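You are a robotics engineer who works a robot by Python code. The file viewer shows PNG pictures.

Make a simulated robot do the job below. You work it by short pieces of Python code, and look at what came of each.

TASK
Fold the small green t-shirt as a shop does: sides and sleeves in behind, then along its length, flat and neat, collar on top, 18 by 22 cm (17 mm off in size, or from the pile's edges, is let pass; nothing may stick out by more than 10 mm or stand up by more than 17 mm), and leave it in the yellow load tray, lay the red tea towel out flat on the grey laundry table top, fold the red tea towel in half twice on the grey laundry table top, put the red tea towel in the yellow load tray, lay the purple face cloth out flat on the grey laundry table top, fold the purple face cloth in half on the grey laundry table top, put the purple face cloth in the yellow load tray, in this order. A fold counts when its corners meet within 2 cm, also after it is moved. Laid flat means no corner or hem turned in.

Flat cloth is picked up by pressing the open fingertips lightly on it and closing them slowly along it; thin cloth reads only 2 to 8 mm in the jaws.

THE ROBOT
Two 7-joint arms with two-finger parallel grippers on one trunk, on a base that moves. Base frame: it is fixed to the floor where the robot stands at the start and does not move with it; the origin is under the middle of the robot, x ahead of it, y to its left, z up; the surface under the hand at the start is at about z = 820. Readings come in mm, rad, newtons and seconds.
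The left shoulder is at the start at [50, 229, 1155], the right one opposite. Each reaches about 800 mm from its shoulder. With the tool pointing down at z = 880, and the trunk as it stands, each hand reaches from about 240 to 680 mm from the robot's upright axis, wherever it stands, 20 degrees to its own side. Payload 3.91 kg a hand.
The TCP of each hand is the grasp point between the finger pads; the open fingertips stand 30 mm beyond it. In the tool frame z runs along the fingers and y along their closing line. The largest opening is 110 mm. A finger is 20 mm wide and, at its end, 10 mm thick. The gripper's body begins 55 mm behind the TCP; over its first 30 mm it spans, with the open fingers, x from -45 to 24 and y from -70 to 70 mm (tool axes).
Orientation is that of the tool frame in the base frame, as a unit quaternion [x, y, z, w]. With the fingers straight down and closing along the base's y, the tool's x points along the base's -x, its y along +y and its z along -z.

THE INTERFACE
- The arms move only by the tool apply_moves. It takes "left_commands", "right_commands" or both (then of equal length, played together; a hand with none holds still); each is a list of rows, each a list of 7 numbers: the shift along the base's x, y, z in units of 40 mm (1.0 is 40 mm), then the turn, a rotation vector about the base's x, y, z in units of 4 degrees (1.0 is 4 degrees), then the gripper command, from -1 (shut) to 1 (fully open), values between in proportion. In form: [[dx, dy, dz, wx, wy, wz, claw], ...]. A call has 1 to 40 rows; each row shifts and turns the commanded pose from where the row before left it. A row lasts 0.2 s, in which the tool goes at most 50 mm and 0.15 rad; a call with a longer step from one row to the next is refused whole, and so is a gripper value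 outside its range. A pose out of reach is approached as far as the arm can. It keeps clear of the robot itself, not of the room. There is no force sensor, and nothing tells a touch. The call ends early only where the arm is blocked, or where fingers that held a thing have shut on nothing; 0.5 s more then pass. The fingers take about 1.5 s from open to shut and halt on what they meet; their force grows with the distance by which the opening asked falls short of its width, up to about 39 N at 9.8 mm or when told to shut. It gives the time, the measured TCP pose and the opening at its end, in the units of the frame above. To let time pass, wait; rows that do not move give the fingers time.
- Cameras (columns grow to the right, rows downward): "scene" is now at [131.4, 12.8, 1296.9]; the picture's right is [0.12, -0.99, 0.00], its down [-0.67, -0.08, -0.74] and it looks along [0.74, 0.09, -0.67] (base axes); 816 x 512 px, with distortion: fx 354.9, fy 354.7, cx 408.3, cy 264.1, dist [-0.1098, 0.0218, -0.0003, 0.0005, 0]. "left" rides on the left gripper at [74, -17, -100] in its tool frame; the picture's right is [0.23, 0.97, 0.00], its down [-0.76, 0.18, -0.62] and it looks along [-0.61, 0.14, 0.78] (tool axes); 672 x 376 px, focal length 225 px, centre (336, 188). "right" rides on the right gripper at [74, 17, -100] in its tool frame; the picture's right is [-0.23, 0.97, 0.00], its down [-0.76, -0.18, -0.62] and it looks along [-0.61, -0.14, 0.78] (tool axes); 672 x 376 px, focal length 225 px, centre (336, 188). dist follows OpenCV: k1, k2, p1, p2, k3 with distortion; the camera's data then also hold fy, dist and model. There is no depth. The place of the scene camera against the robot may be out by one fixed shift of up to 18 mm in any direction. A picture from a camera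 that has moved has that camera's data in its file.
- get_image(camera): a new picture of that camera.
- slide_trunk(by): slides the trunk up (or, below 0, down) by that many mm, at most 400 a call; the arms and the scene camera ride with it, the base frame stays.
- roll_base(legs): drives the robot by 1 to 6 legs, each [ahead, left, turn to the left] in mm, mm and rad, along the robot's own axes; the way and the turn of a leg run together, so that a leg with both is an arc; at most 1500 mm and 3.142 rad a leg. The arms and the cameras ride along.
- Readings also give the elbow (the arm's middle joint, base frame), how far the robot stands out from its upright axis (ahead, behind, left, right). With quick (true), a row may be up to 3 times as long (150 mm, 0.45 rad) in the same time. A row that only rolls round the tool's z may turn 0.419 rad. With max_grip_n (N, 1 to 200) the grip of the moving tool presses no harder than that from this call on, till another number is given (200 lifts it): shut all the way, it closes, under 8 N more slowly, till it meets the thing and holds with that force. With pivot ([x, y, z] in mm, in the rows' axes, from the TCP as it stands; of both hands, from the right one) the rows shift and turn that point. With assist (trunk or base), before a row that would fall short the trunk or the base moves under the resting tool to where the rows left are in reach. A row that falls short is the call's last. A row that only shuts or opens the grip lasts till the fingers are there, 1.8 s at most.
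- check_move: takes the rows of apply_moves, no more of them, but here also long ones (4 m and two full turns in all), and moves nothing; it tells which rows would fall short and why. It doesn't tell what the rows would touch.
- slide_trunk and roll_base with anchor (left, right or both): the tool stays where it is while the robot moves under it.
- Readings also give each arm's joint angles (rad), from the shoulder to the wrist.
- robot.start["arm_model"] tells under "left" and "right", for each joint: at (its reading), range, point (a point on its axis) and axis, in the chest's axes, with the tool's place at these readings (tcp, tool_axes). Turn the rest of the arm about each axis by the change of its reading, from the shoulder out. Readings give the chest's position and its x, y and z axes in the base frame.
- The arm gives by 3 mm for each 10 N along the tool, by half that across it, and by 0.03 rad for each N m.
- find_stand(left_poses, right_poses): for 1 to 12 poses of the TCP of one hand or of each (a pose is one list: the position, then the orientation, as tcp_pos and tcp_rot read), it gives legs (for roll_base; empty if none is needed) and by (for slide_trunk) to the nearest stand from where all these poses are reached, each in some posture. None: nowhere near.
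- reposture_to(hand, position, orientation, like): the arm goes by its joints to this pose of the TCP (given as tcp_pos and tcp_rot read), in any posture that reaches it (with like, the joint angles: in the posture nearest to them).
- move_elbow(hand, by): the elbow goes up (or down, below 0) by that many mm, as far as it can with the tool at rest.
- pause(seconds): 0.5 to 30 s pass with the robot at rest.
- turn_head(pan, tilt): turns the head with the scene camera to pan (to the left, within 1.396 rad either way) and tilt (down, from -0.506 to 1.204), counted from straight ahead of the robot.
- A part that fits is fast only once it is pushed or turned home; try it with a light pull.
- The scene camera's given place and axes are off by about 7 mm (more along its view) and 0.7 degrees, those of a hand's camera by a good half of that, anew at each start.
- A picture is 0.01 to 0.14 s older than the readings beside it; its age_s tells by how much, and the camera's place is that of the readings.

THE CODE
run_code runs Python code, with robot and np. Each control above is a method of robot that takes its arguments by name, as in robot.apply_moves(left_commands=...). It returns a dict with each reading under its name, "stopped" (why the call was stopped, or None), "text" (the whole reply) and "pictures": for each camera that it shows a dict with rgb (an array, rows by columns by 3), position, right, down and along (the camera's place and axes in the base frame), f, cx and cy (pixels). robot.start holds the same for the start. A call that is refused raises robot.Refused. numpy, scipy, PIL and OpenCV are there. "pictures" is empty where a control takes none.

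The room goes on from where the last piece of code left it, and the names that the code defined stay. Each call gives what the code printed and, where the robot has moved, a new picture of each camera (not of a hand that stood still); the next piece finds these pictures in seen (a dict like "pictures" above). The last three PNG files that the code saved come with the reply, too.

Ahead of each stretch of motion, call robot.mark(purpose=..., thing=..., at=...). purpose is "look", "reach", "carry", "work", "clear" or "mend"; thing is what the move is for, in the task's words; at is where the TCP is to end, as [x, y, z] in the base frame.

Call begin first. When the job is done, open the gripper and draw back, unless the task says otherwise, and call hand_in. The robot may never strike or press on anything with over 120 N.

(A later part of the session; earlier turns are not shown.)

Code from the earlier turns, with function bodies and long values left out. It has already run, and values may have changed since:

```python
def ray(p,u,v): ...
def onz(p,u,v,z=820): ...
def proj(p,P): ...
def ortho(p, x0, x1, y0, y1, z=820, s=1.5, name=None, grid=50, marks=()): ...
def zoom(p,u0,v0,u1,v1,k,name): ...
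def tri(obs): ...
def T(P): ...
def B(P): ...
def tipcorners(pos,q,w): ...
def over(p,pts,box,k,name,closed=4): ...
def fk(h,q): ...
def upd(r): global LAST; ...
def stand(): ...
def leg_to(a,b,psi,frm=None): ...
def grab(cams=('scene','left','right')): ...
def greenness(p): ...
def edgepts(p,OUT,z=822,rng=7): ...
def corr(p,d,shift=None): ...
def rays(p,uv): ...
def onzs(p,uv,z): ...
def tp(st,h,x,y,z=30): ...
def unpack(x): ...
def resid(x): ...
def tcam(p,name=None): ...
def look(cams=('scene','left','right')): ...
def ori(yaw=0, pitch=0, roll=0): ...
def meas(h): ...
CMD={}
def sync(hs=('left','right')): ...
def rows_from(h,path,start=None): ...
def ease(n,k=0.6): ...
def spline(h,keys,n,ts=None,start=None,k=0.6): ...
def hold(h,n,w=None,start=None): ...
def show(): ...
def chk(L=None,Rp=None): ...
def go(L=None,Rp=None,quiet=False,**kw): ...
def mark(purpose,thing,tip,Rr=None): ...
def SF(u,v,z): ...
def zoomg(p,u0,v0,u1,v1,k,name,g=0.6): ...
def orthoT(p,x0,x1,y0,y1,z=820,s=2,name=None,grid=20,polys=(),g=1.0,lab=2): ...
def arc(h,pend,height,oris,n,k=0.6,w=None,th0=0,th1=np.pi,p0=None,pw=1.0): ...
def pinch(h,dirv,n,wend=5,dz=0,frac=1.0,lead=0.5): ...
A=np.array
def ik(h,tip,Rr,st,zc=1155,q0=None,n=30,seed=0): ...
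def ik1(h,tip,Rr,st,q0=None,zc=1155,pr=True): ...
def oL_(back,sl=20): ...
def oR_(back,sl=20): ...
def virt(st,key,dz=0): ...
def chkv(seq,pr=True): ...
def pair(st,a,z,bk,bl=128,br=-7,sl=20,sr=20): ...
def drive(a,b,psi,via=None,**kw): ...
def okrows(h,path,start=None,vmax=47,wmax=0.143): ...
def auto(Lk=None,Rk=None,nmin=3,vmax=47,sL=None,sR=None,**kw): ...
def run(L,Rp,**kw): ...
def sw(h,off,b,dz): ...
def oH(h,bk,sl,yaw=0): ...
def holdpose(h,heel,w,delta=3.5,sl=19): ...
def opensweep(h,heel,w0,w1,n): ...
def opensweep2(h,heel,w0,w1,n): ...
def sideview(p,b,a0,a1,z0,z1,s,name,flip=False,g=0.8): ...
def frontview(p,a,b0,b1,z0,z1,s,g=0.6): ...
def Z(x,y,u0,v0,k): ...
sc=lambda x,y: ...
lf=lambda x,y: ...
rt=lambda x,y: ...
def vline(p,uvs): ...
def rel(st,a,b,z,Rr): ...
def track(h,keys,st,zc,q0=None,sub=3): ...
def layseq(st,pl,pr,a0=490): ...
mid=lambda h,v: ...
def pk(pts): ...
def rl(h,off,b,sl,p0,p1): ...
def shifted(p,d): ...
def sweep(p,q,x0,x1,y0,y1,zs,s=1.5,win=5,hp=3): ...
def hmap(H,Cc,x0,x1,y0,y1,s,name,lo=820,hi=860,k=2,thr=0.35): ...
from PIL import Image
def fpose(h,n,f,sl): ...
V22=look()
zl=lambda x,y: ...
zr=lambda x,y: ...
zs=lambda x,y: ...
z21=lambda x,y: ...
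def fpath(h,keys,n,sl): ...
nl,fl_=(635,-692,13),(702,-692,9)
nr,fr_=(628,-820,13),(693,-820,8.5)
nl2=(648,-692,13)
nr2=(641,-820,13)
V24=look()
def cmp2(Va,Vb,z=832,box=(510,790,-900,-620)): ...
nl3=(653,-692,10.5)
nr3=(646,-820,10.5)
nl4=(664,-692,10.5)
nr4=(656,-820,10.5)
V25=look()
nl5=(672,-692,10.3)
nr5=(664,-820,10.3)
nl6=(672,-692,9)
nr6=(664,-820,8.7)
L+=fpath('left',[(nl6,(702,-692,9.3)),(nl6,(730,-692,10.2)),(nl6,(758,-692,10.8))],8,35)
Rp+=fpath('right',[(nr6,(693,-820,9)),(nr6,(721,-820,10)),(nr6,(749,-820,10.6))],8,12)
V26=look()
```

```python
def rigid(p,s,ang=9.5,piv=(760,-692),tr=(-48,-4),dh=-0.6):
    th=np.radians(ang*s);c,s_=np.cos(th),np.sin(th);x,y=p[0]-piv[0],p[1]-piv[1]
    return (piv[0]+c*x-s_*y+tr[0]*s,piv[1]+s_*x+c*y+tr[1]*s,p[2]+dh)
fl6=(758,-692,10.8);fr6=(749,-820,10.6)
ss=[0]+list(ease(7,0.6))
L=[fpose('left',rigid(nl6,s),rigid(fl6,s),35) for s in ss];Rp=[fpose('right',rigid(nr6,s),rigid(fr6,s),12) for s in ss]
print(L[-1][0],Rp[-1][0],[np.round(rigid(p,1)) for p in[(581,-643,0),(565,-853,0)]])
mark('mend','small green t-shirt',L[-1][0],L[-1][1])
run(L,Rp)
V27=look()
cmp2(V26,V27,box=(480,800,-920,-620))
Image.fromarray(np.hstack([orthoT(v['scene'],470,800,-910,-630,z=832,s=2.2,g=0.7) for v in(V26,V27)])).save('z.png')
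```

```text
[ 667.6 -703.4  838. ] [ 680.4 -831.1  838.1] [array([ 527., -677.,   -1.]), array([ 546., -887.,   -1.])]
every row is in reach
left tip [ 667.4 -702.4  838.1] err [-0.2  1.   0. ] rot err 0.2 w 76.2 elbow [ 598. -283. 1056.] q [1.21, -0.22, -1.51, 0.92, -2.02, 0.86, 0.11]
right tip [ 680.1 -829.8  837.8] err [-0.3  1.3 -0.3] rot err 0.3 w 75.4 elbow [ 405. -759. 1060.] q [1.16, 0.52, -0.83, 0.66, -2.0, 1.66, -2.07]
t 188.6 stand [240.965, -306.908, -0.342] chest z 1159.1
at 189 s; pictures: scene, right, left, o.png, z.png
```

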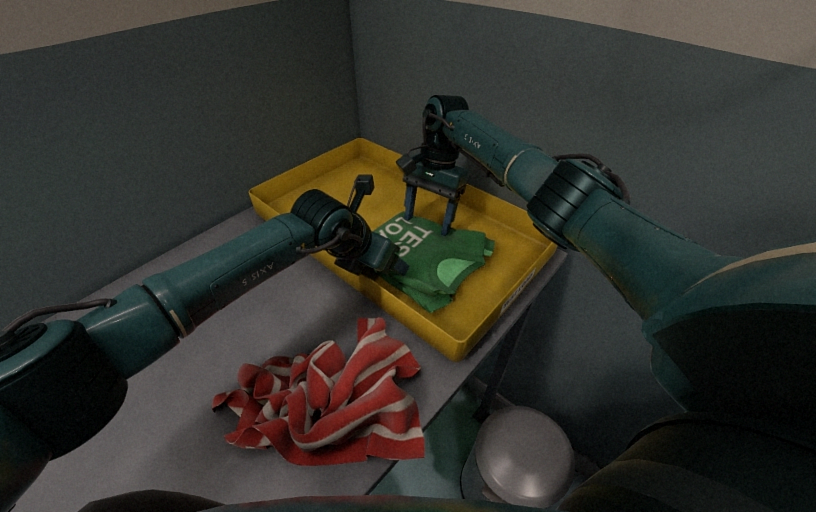

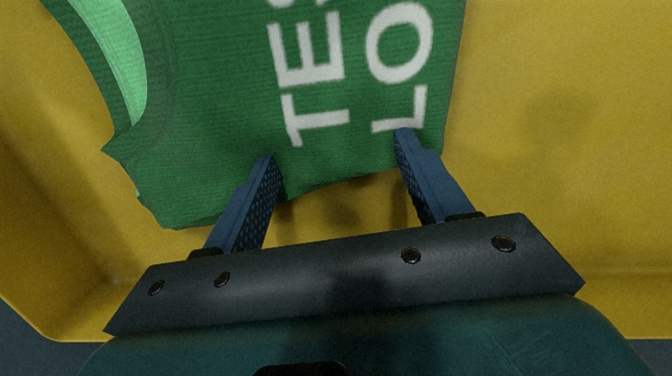

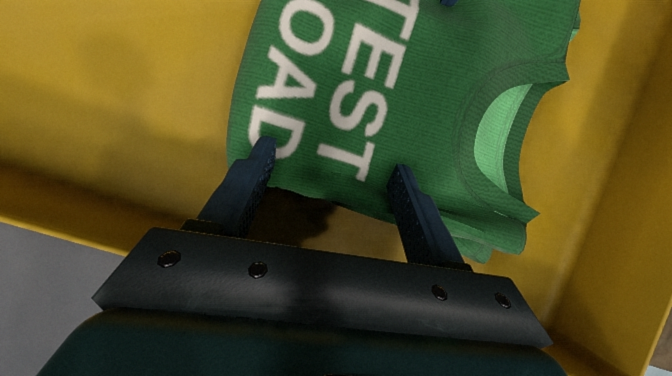

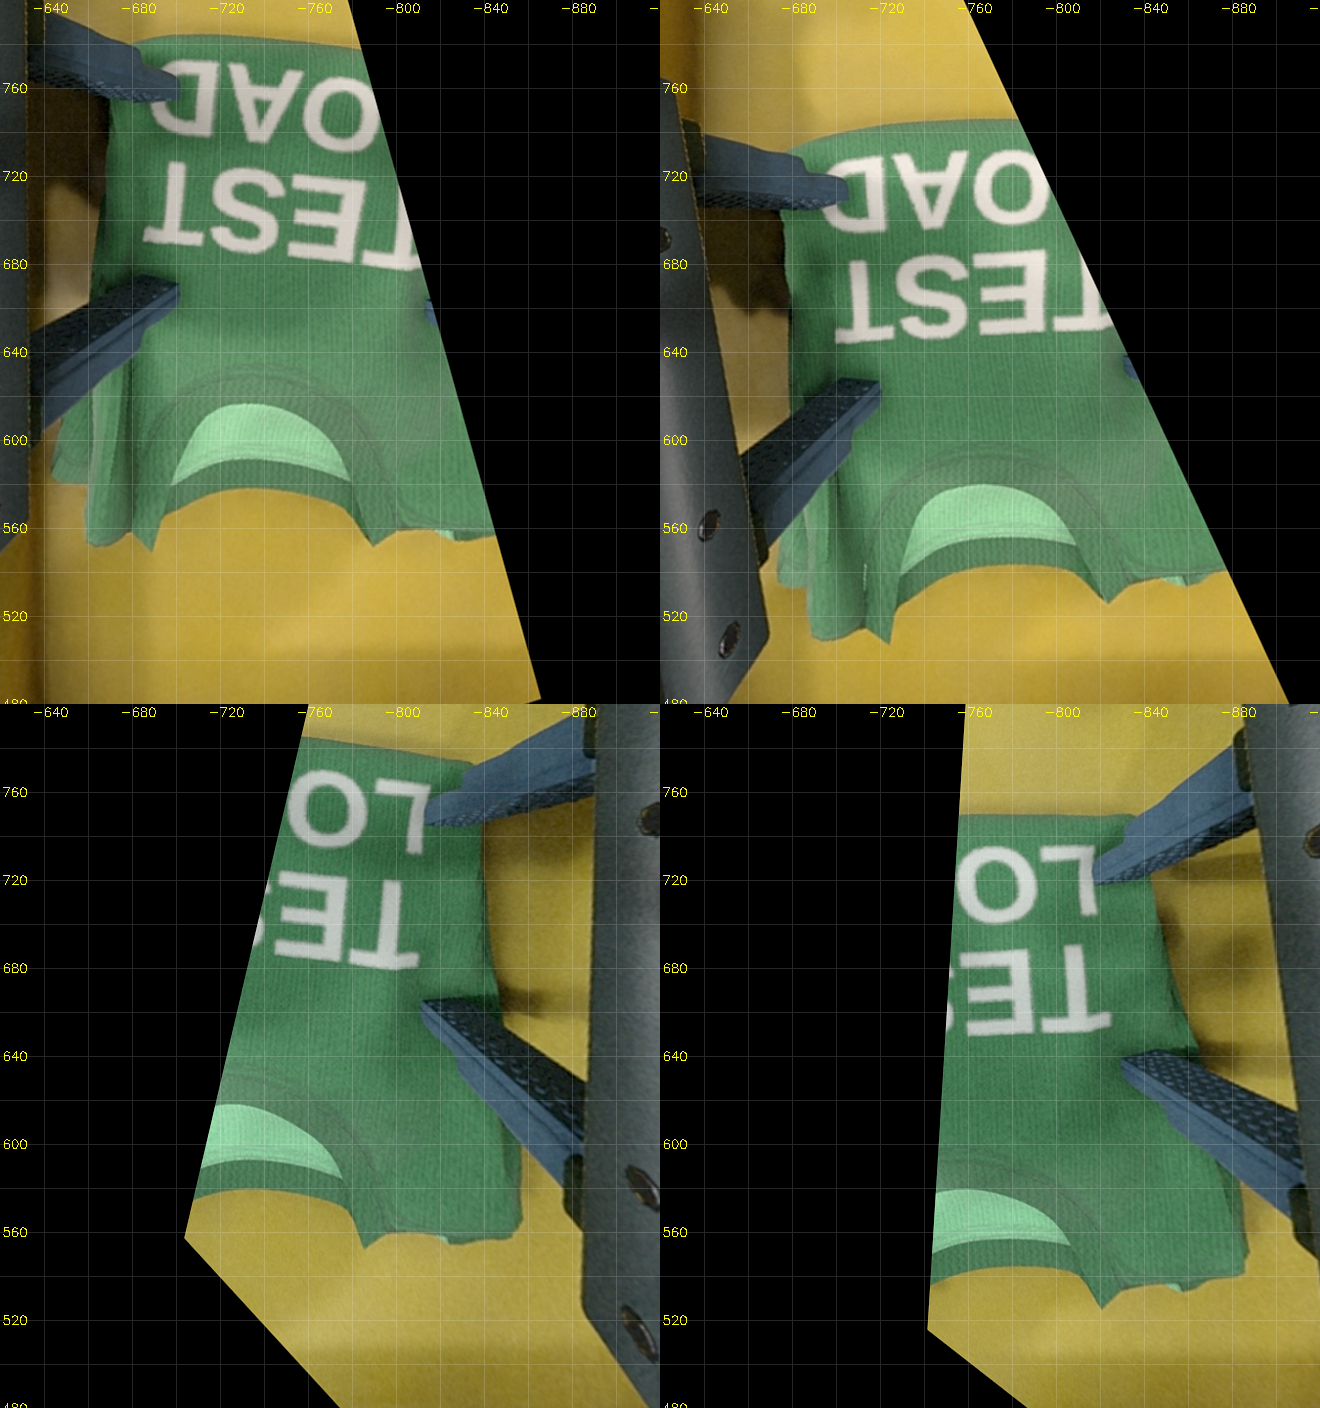

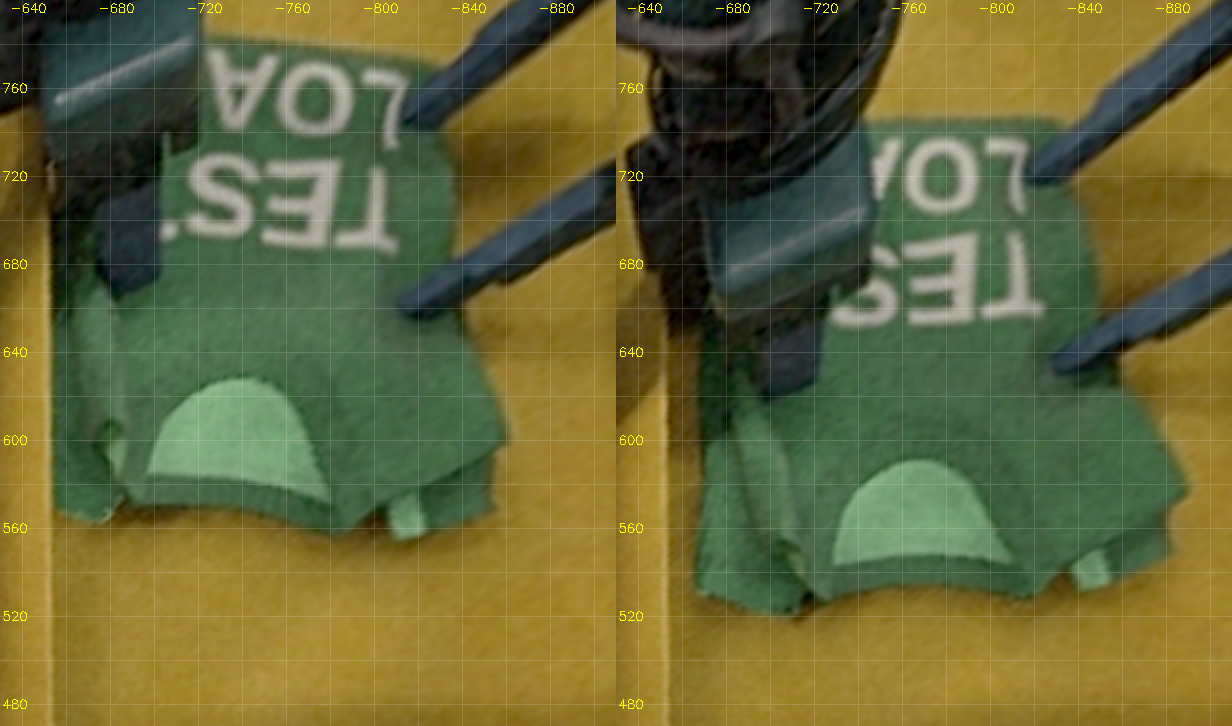

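```python
tl=(A([549,-660,885.]),oH('left',-6,9,-2),12);tr_=(A([570,-897,885.]),oH('right',-6,3,11),12)
pl,Rl,wl=CMD['left'];pr,Rr_,wr=CMD['right']
Lk=[(pl+[0,8,22],Rl,wl),(A([620,-672,892.]),oH('left',-3,22,4),50),tl];Rk=[(pr+[0,-2,22],Rr_,wr),(A([635,-862,890.]),oH('right',-3,8,10),50),tr_]
L,Rp=auto(Lk,Rk,nmin=8)
print(len(L));chk(L,Rp)
print(track('right',[(k[0],k[1]) for k in Rk]+[(A([570,-899,829.]),tr_[1])],stand(),1159))
print(track('left',[(k[0],k[1]) for k in Lk]+[(A([549,-680,826.]),tl[1])],stand(),1159))
L2_,R2_=auto([(A([549,-658,826.]),tl[1],12),(A([549,-682,826.]),tl[1],12)],[(A([570,-899,829.]),tr_[1],12),(A([566,-875,829.]),tr_[1],12)],nmin=6,sL=L[-1],sR=Rp[-1])
chk(L+L2_,Rp+R2_)
```

```text
8
every row is in reach
[(0, [389, -817, 1072], np.float64(1.65)), (0, [333, -841, 1119], np.float64(1.53)), (0, [277, -843, 1209], np.float64(1.12)), (0, [290, -846, 1183], np.float64(1.02))]
[(64, [556, -211, 1062], np.float64(0.81)), (70, [566, -211, 1095], np.float64(1.07)), (98, [563, -211, 1085], np.float64(1.3)), (114, [541, -211, 1028], np.float64(1.27))]
left hand would fall short: row 13, 14 (row 13: joint 2 at its end (1 is at the shoulder); short by 7.0 mm and 0.0 rad; no clear posture reaches the last pose from here; it does with the base 0.0 mm ahead and -100.0 to the left; it does with the tool turned by [-0.175, -0.192, 0.017] rad about the base axes; with assist the robot looks for a place from which the rows are in reach)
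at 189 s; pictures: scene
```

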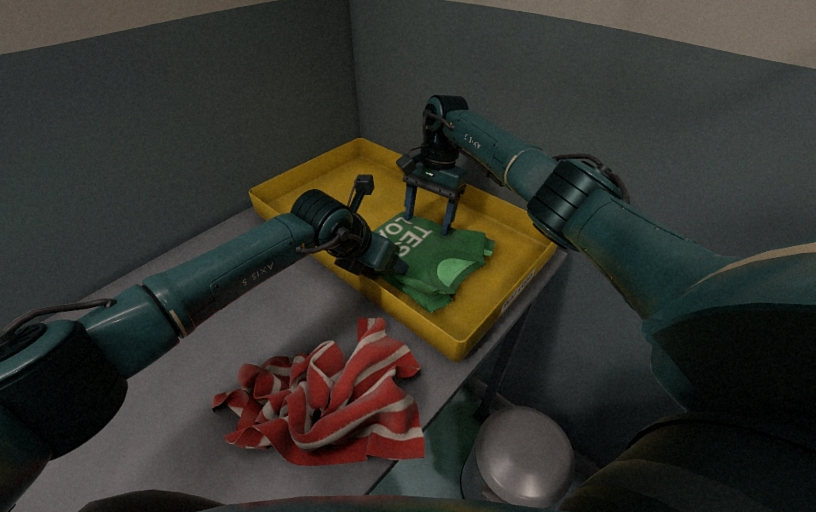

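```python
tl=(A([549,-658,872.]),oH('left',0,9,-2),12);tr_=(A([570,-897,872.]),oH('right',0,3,11),12)
Lk=[(pl+[0,8,24],Rl,wl),(A([620,-672,890.]),oH('left',0,24,4),50),tl];Rk=[(pr+[0,-2,24],Rr_,wr),(A([635,-862,890.]),oH('right',0,8,10),50),tr_]
L,Rp=auto(Lk,Rk,nmin=8)
for sl_end in (12,14,16):
    L2_,R2_=auto([(A([549,-658,826.]),tl[1],12),(A([549,-684,827.]),oH('left',0,sl_end,-2),12)],[(A([570,-899,829.]),tr_[1],12),(A([566,-873,829.]),tr_[1],12)],nmin=6,sL=L[-1],sR=Rp[-1])
    r=chk(L+L2_,Rp+R2_)
    if 'every row' in r['text']:
        mark('mend','small green t-shirt',tl[0],tl[1]);go(L,Rp);break
V28=look()
Image.fromarray(np.hstack([orthoT(V28[c],470,790,-940,-620,z=830,s=2,g=0.7) for c in('left','right','scene')])).save('o.png')
```

```text
left hand would fall short: row 13, 14 (row 13: joint 2 at its end (1 is at the shoulder); short by 3.0 mm and 0.0 rad; no clear posture reaches the last pose from here; it does with the base 100.0 mm ahead and 0.0 to the left; it does with the tool turned by [-0.175, -0.192, 0.035] rad about the base axes; with assist the robot looks for a place from which the rows are in reach)
every row is in reach
left tip [ 548.8 -656.8  872.4] err [-0.2  1.2  0.4] rot err 0.2 w 12.2 elbow [ 579. -324. 1097.] q [1.34, -0.37, -1.53, 1.02, -1.84, 1.41, 0.13]
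right tip [ 569.9 -895.8  871.1] err [-0.1  1.2 -0.9] rot err 0.4 w 11.5 elbow [ 286. -822. 1056.] q [0.94, 0.93, -0.74, 1.24, -1.97, 1.73, -1.98]
t 190.7 stand [240.965, -306.908, -0.342] chest z 1159.6
at 191 s; pictures: scene, right, left, o.png
```

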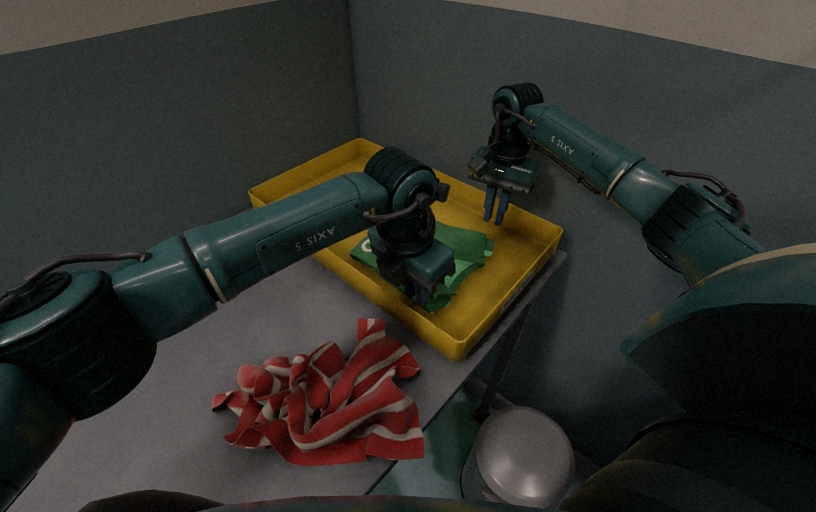

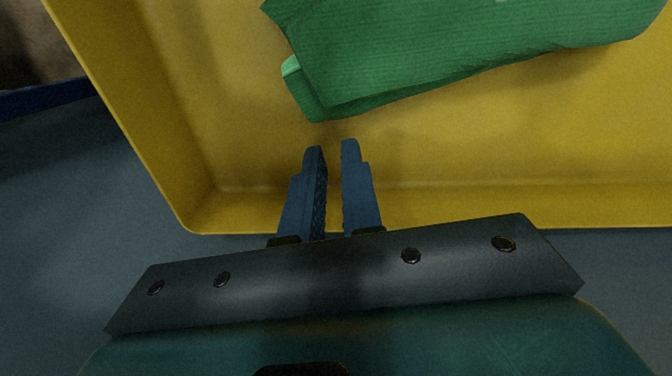

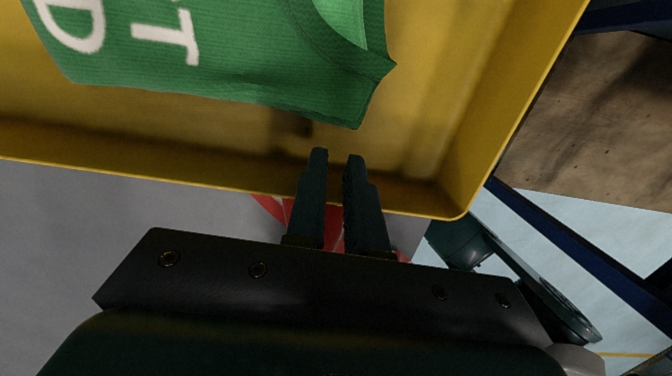

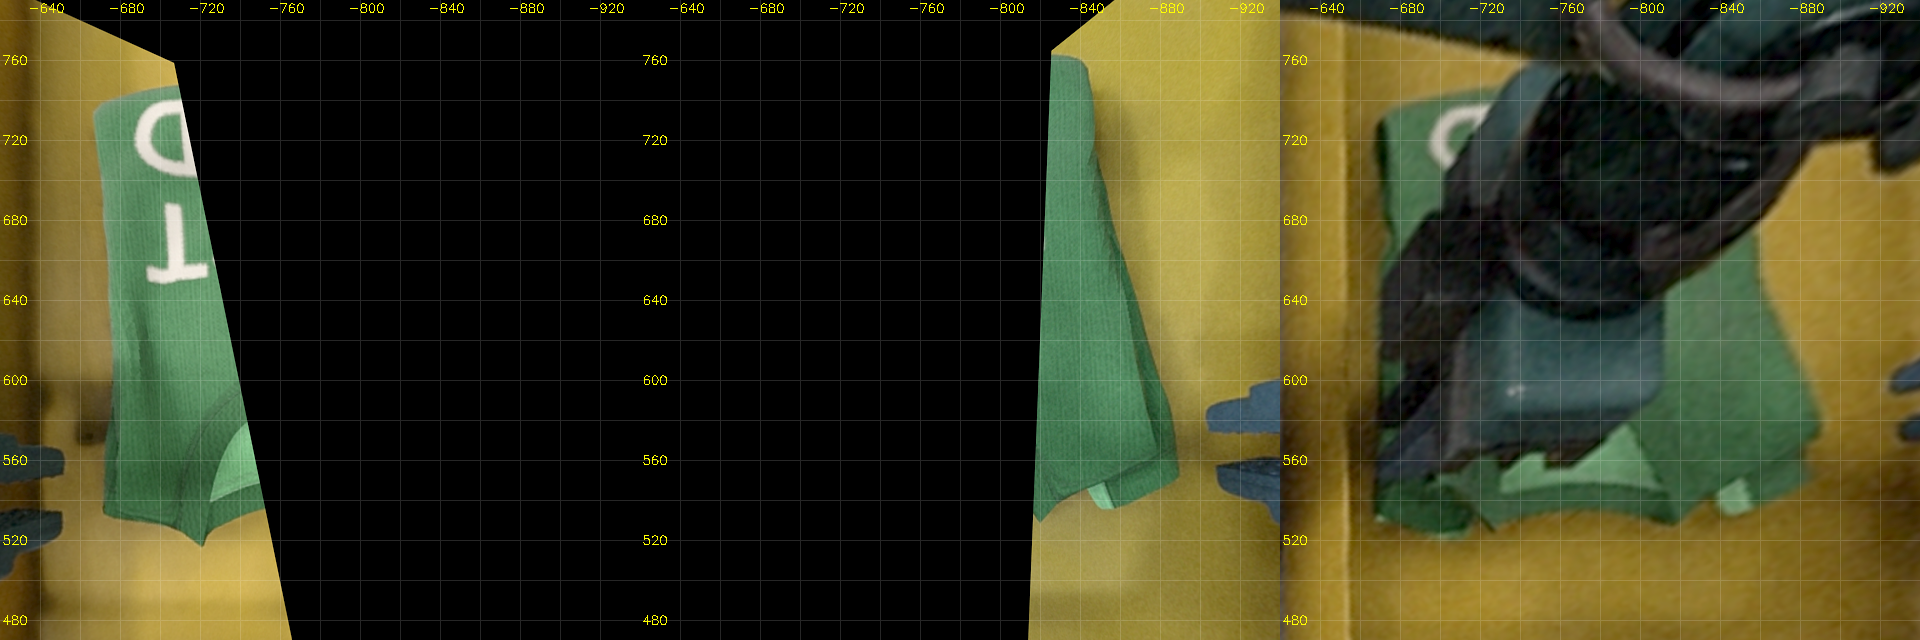

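```python
zoomg(V28['left'],180,0,420,150,6,'zl.png')
zoomg(V28['right'],240,0,480,150,6,'zr.png')
zoomg(V28['scene'],400,210,510,320,9,'z.png')
for k in V28: print(k,V28[k]['position'].round())
```

```text
scene [ 328. -391. 1290.]
left [ 564. -715. 1006.]
right [ 575. -830.  998.]
at 191 s; pictures: zl.png, zr.png, z.png
```

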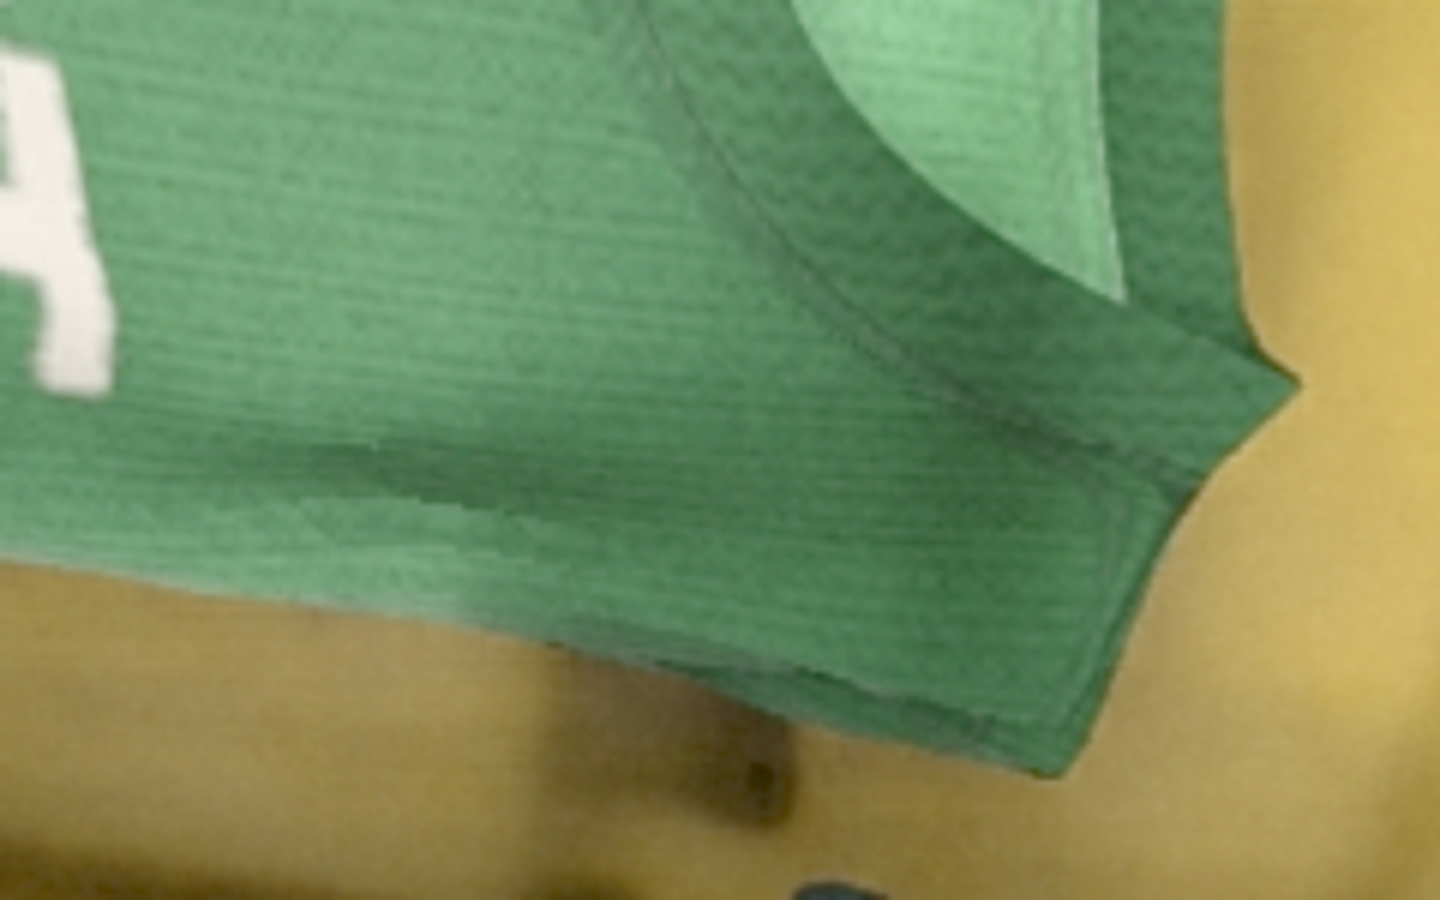

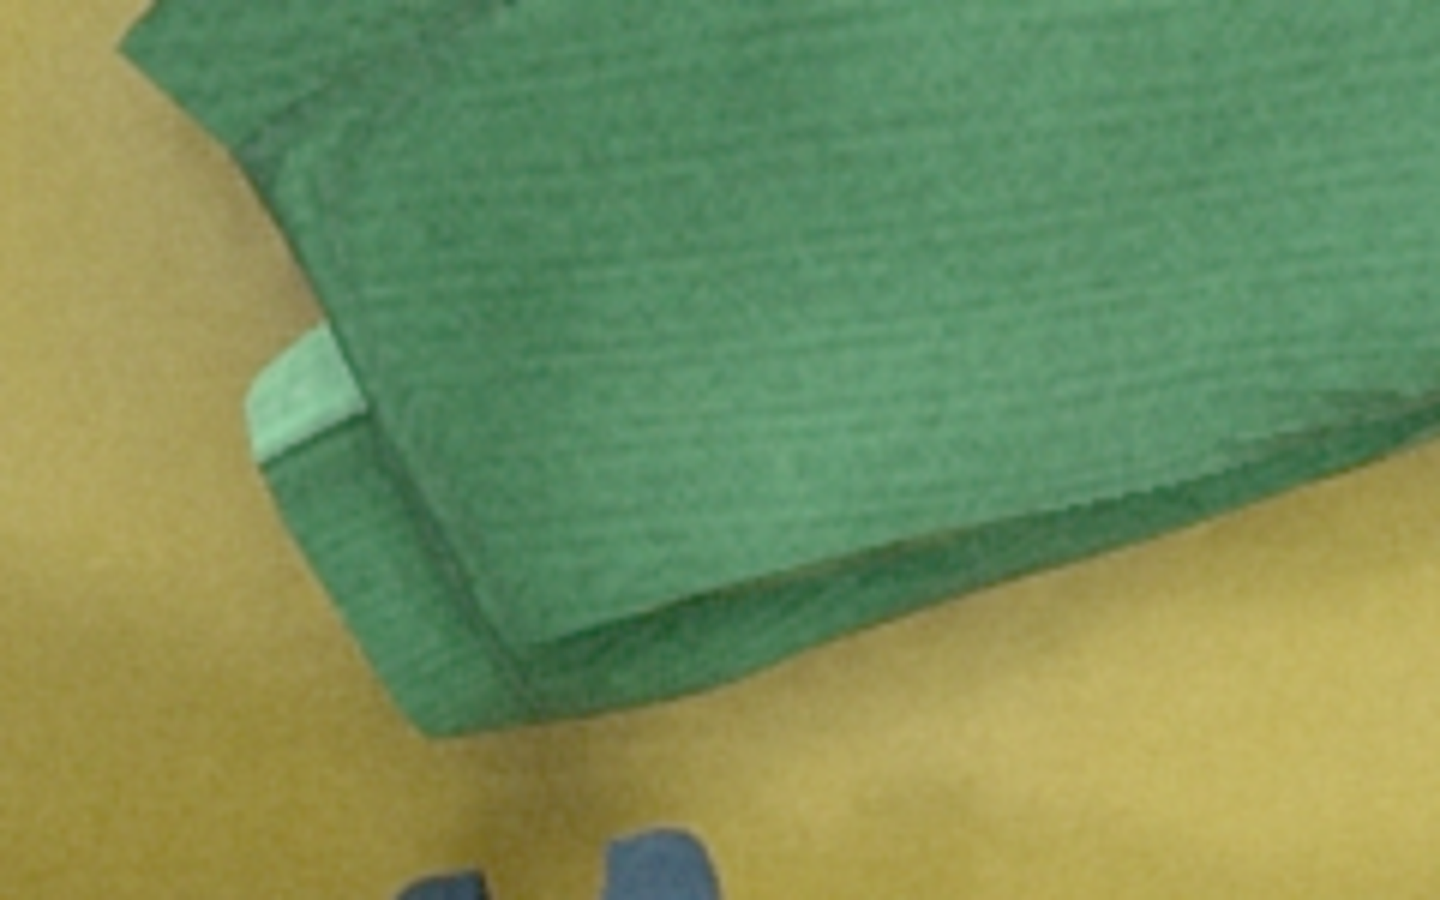

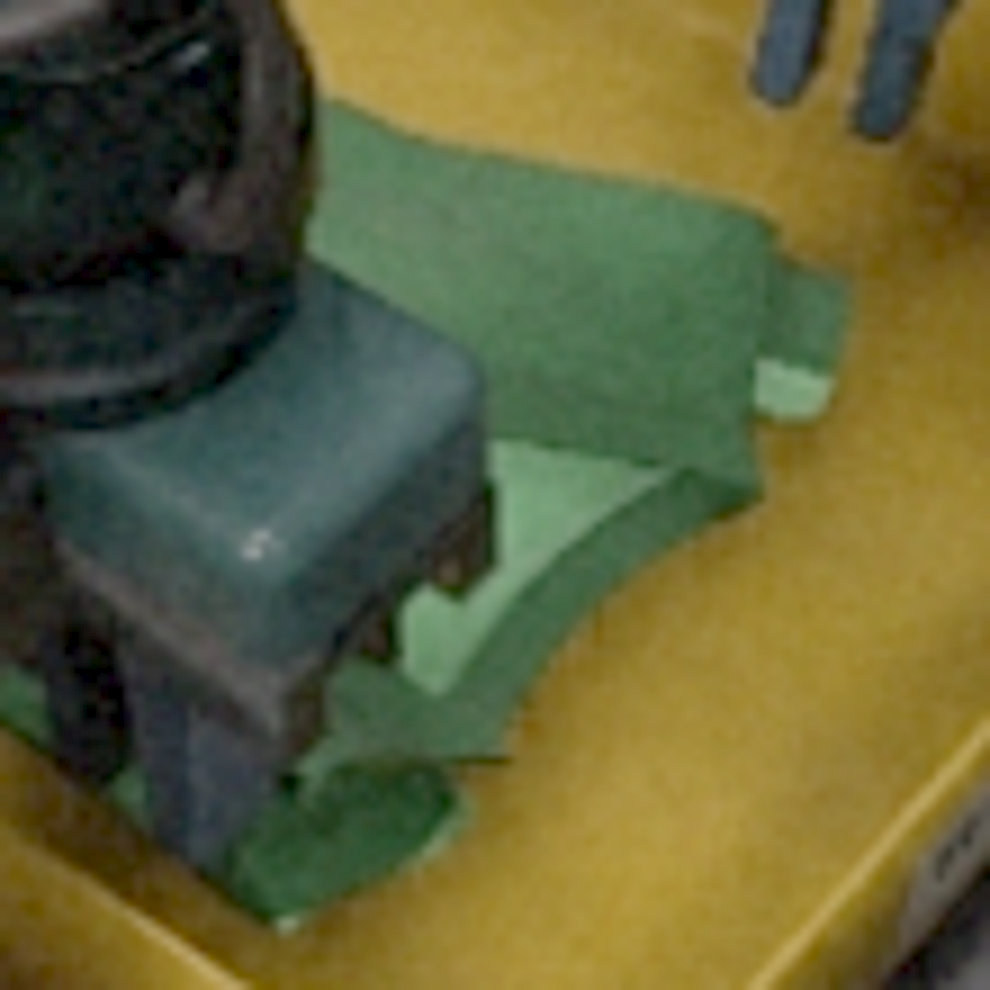

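```python
kl=(A([549,-657,824.5]),oH('left',0,9,-2),12);kr=(A([570,-904,826.]),oH('right',0,3,11),12)
L,Rp=auto([(A([549,-657,850.]),kl[1],12),kl],[(A([570,-904,852.]),kr[1],12),kr],nmin=5)
mark('mend','small green t-shirt',kl[0],kl[1])
run(L,Rp)
V29=look()
Image.fromarray(np.hstack([orthoT(V29[c],470,790,-940,-620,z=830,s=2,g=0.7) for c in('left','right','scene')])).save('o.png')
```

```text
every row is in reach
left tip [ 547.9 -656.3  824.5] err [-1.1  0.7 -0. ] rot err 0.2 w 12.2 elbow [ 571. -324. 1074.] q [1.26, -0.38, -1.6, 0.96, -1.88, 1.32, 0.11]
right tip [ 569.7 -903.7  826. ] err [-0.3  0.3  0. ] rot err 0.4 w 11.3 elbow [ 287. -816. 1043.] q [0.89, 0.9, -0.77, 1.15, -1.99, 1.63, -2.03]
t 192.0 stand [240.965, -306.908, -0.344] chest z 1159.6
at 192 s; pictures: scene, right, left, o.png
```

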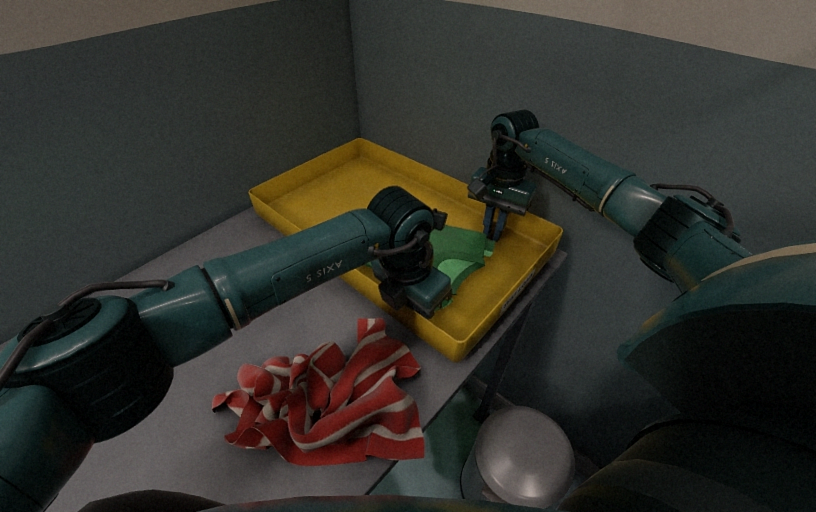

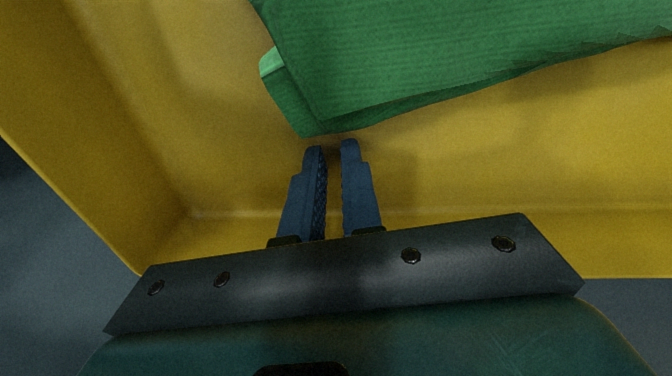

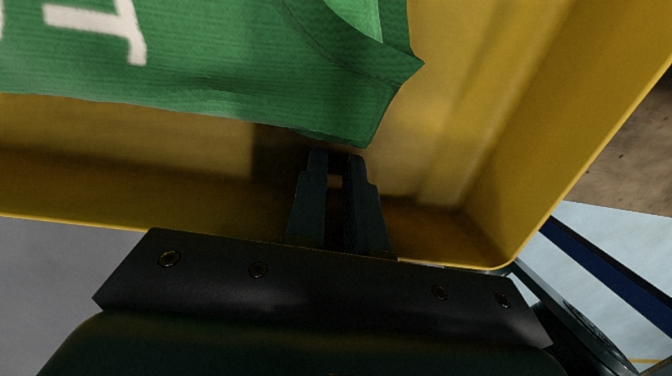

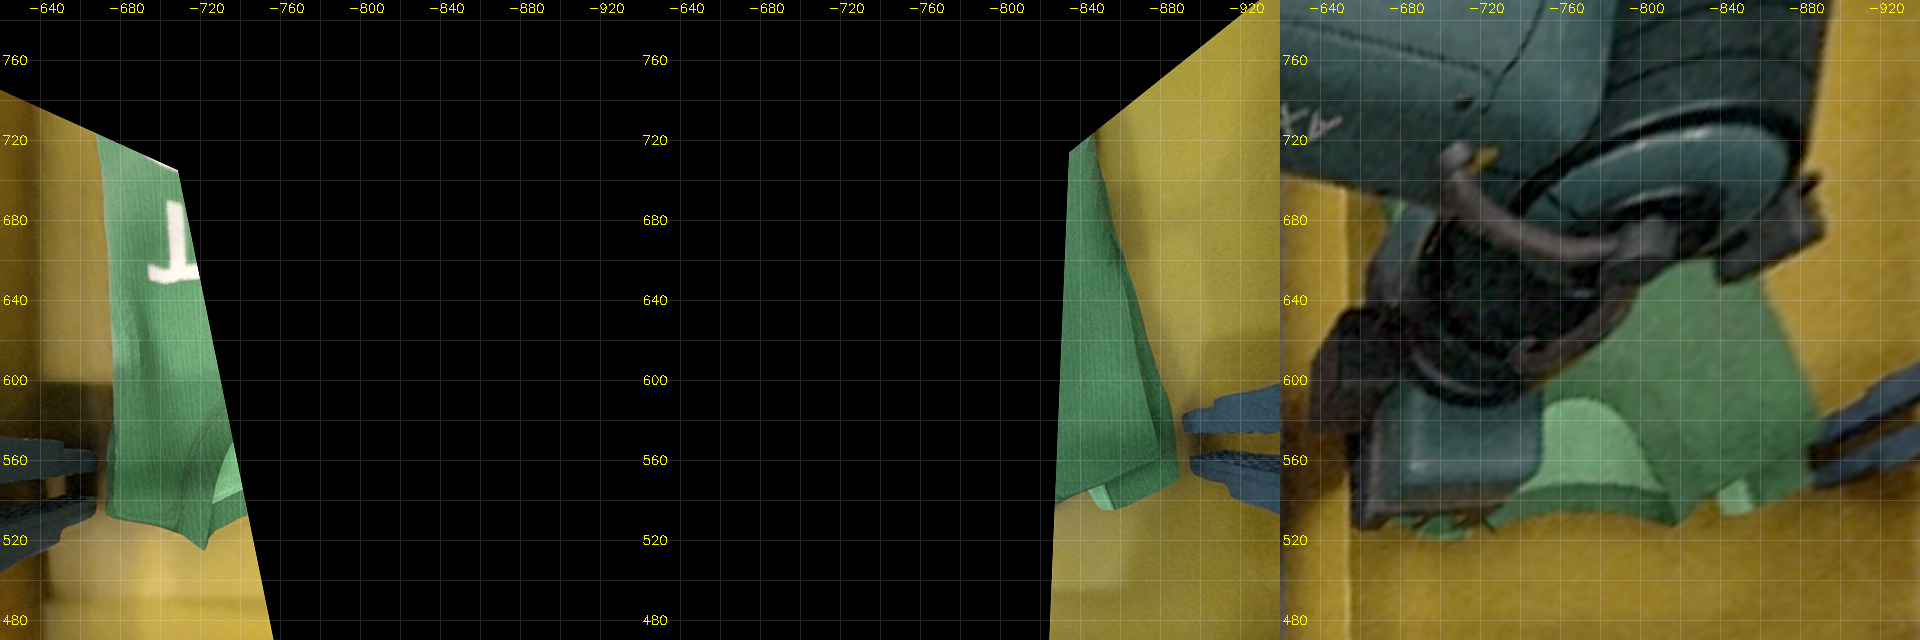

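```python
kl=(A([549,-673,824.]),oH('left',0,11,-2),12);kr=(A([568,-877,825.3]),oH('right',0,3,8),12)
L,Rp=auto([kl],[kr],nmin=5)
run(L,Rp)
V30=look()
Image.fromarray(np.hstack([orthoT(V30[c],470,790,-940,-620,z=830,s=2,g=0.7) for c in('left','right','scene')])).save('o.png')
zoomg(V30['scene'],400,210,510,320,9,'z.png')
```

```text
left hand would fall short: row 5 (row 5: joint 2 at its end (1 is at the shoulder); short by 3.0 mm and 0.0 rad; the last pose is in reach with the trunk moved by -50.0 mm; with assist the robot looks for a place from which the rows are in reach)
NOT RUN from row 0
at 192 s; pictures: scene, o.png, z.png
```

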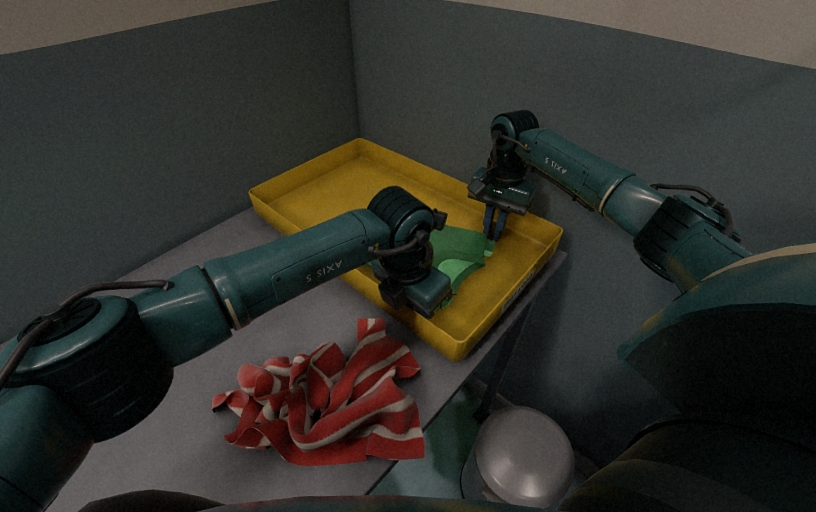

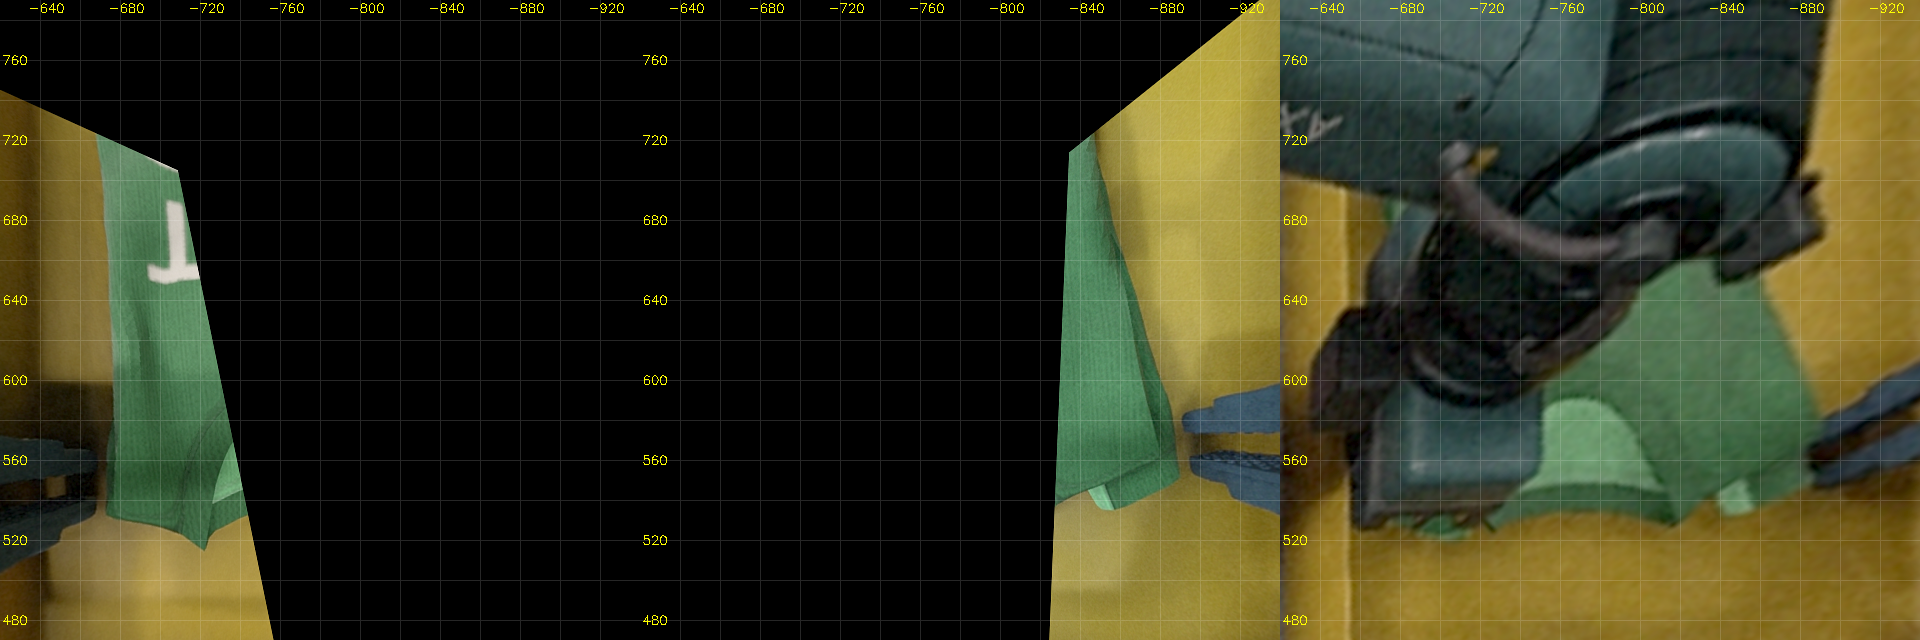

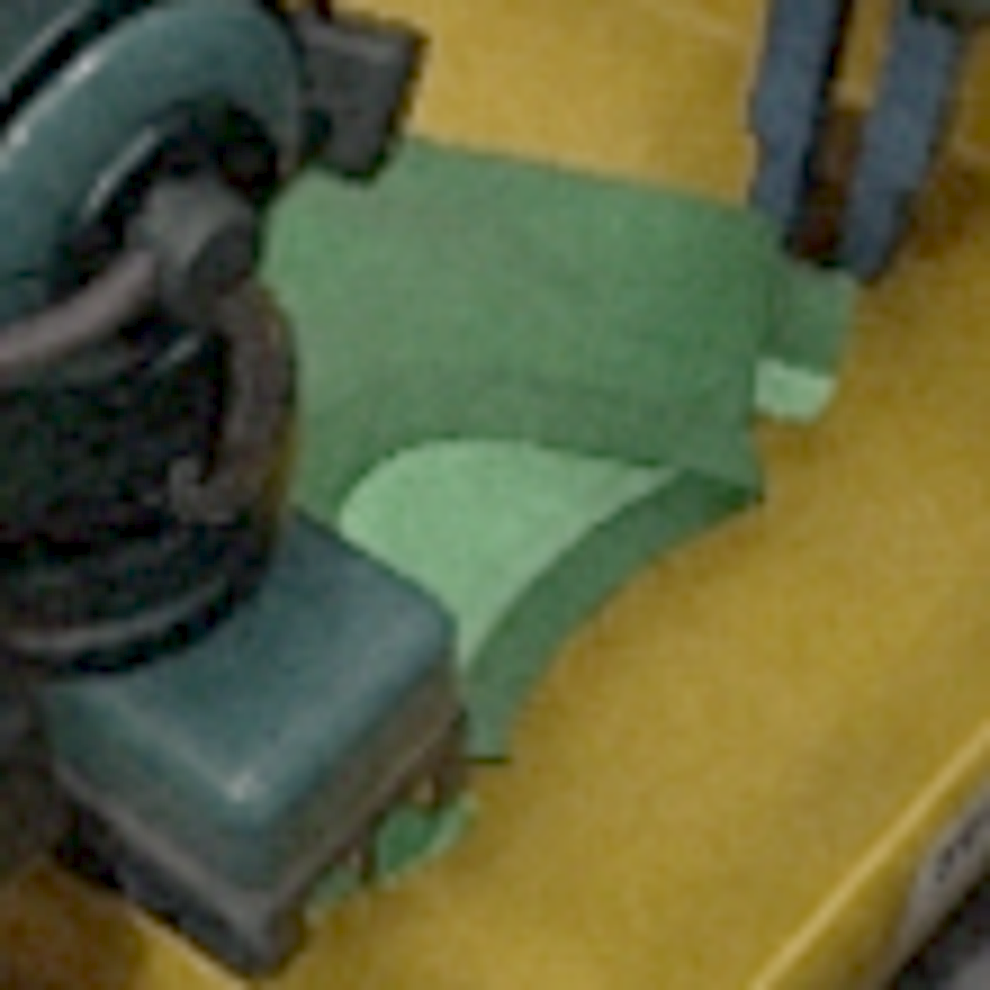

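```python
kl=(A([549,-673,824.6]),oH('left',0,13,-2),12)
L,Rp=auto([kl],[kr],nmin=5)
run(L,Rp)
V30=look()
Image.fromarray(np.hstack([orthoT(V30[c],470,790,-940,-620,z=830,s=2,g=0.7) for c in('left','right','scene')])).save('o.png')
zoomg(V30['scene'],400,210,510,320,9,'z.png')
```

```text
every row is in reach
left tip [ 548.4 -672.8  824.9] err [-0.6  0.2  0.3] rot err 0.2 w 12.2 elbow [ 568. -325. 1072.] q [1.25, -0.39, -1.59, 0.94, -1.89, 1.26, 0.1]
right tip [ 568.  -876.6  826.2] err [0.  0.4 0.9] rot err 0.4 w 11.5 elbow [ 277. -817. 1039.] q [0.84, 0.92, -0.76, 1.28, -1.97, 1.64, -1.88]
t 193.4 stand [240.965, -306.908, -0.344] chest z 1159.5
at 193 s; pictures: scene, right, left, o.png, z.png
```

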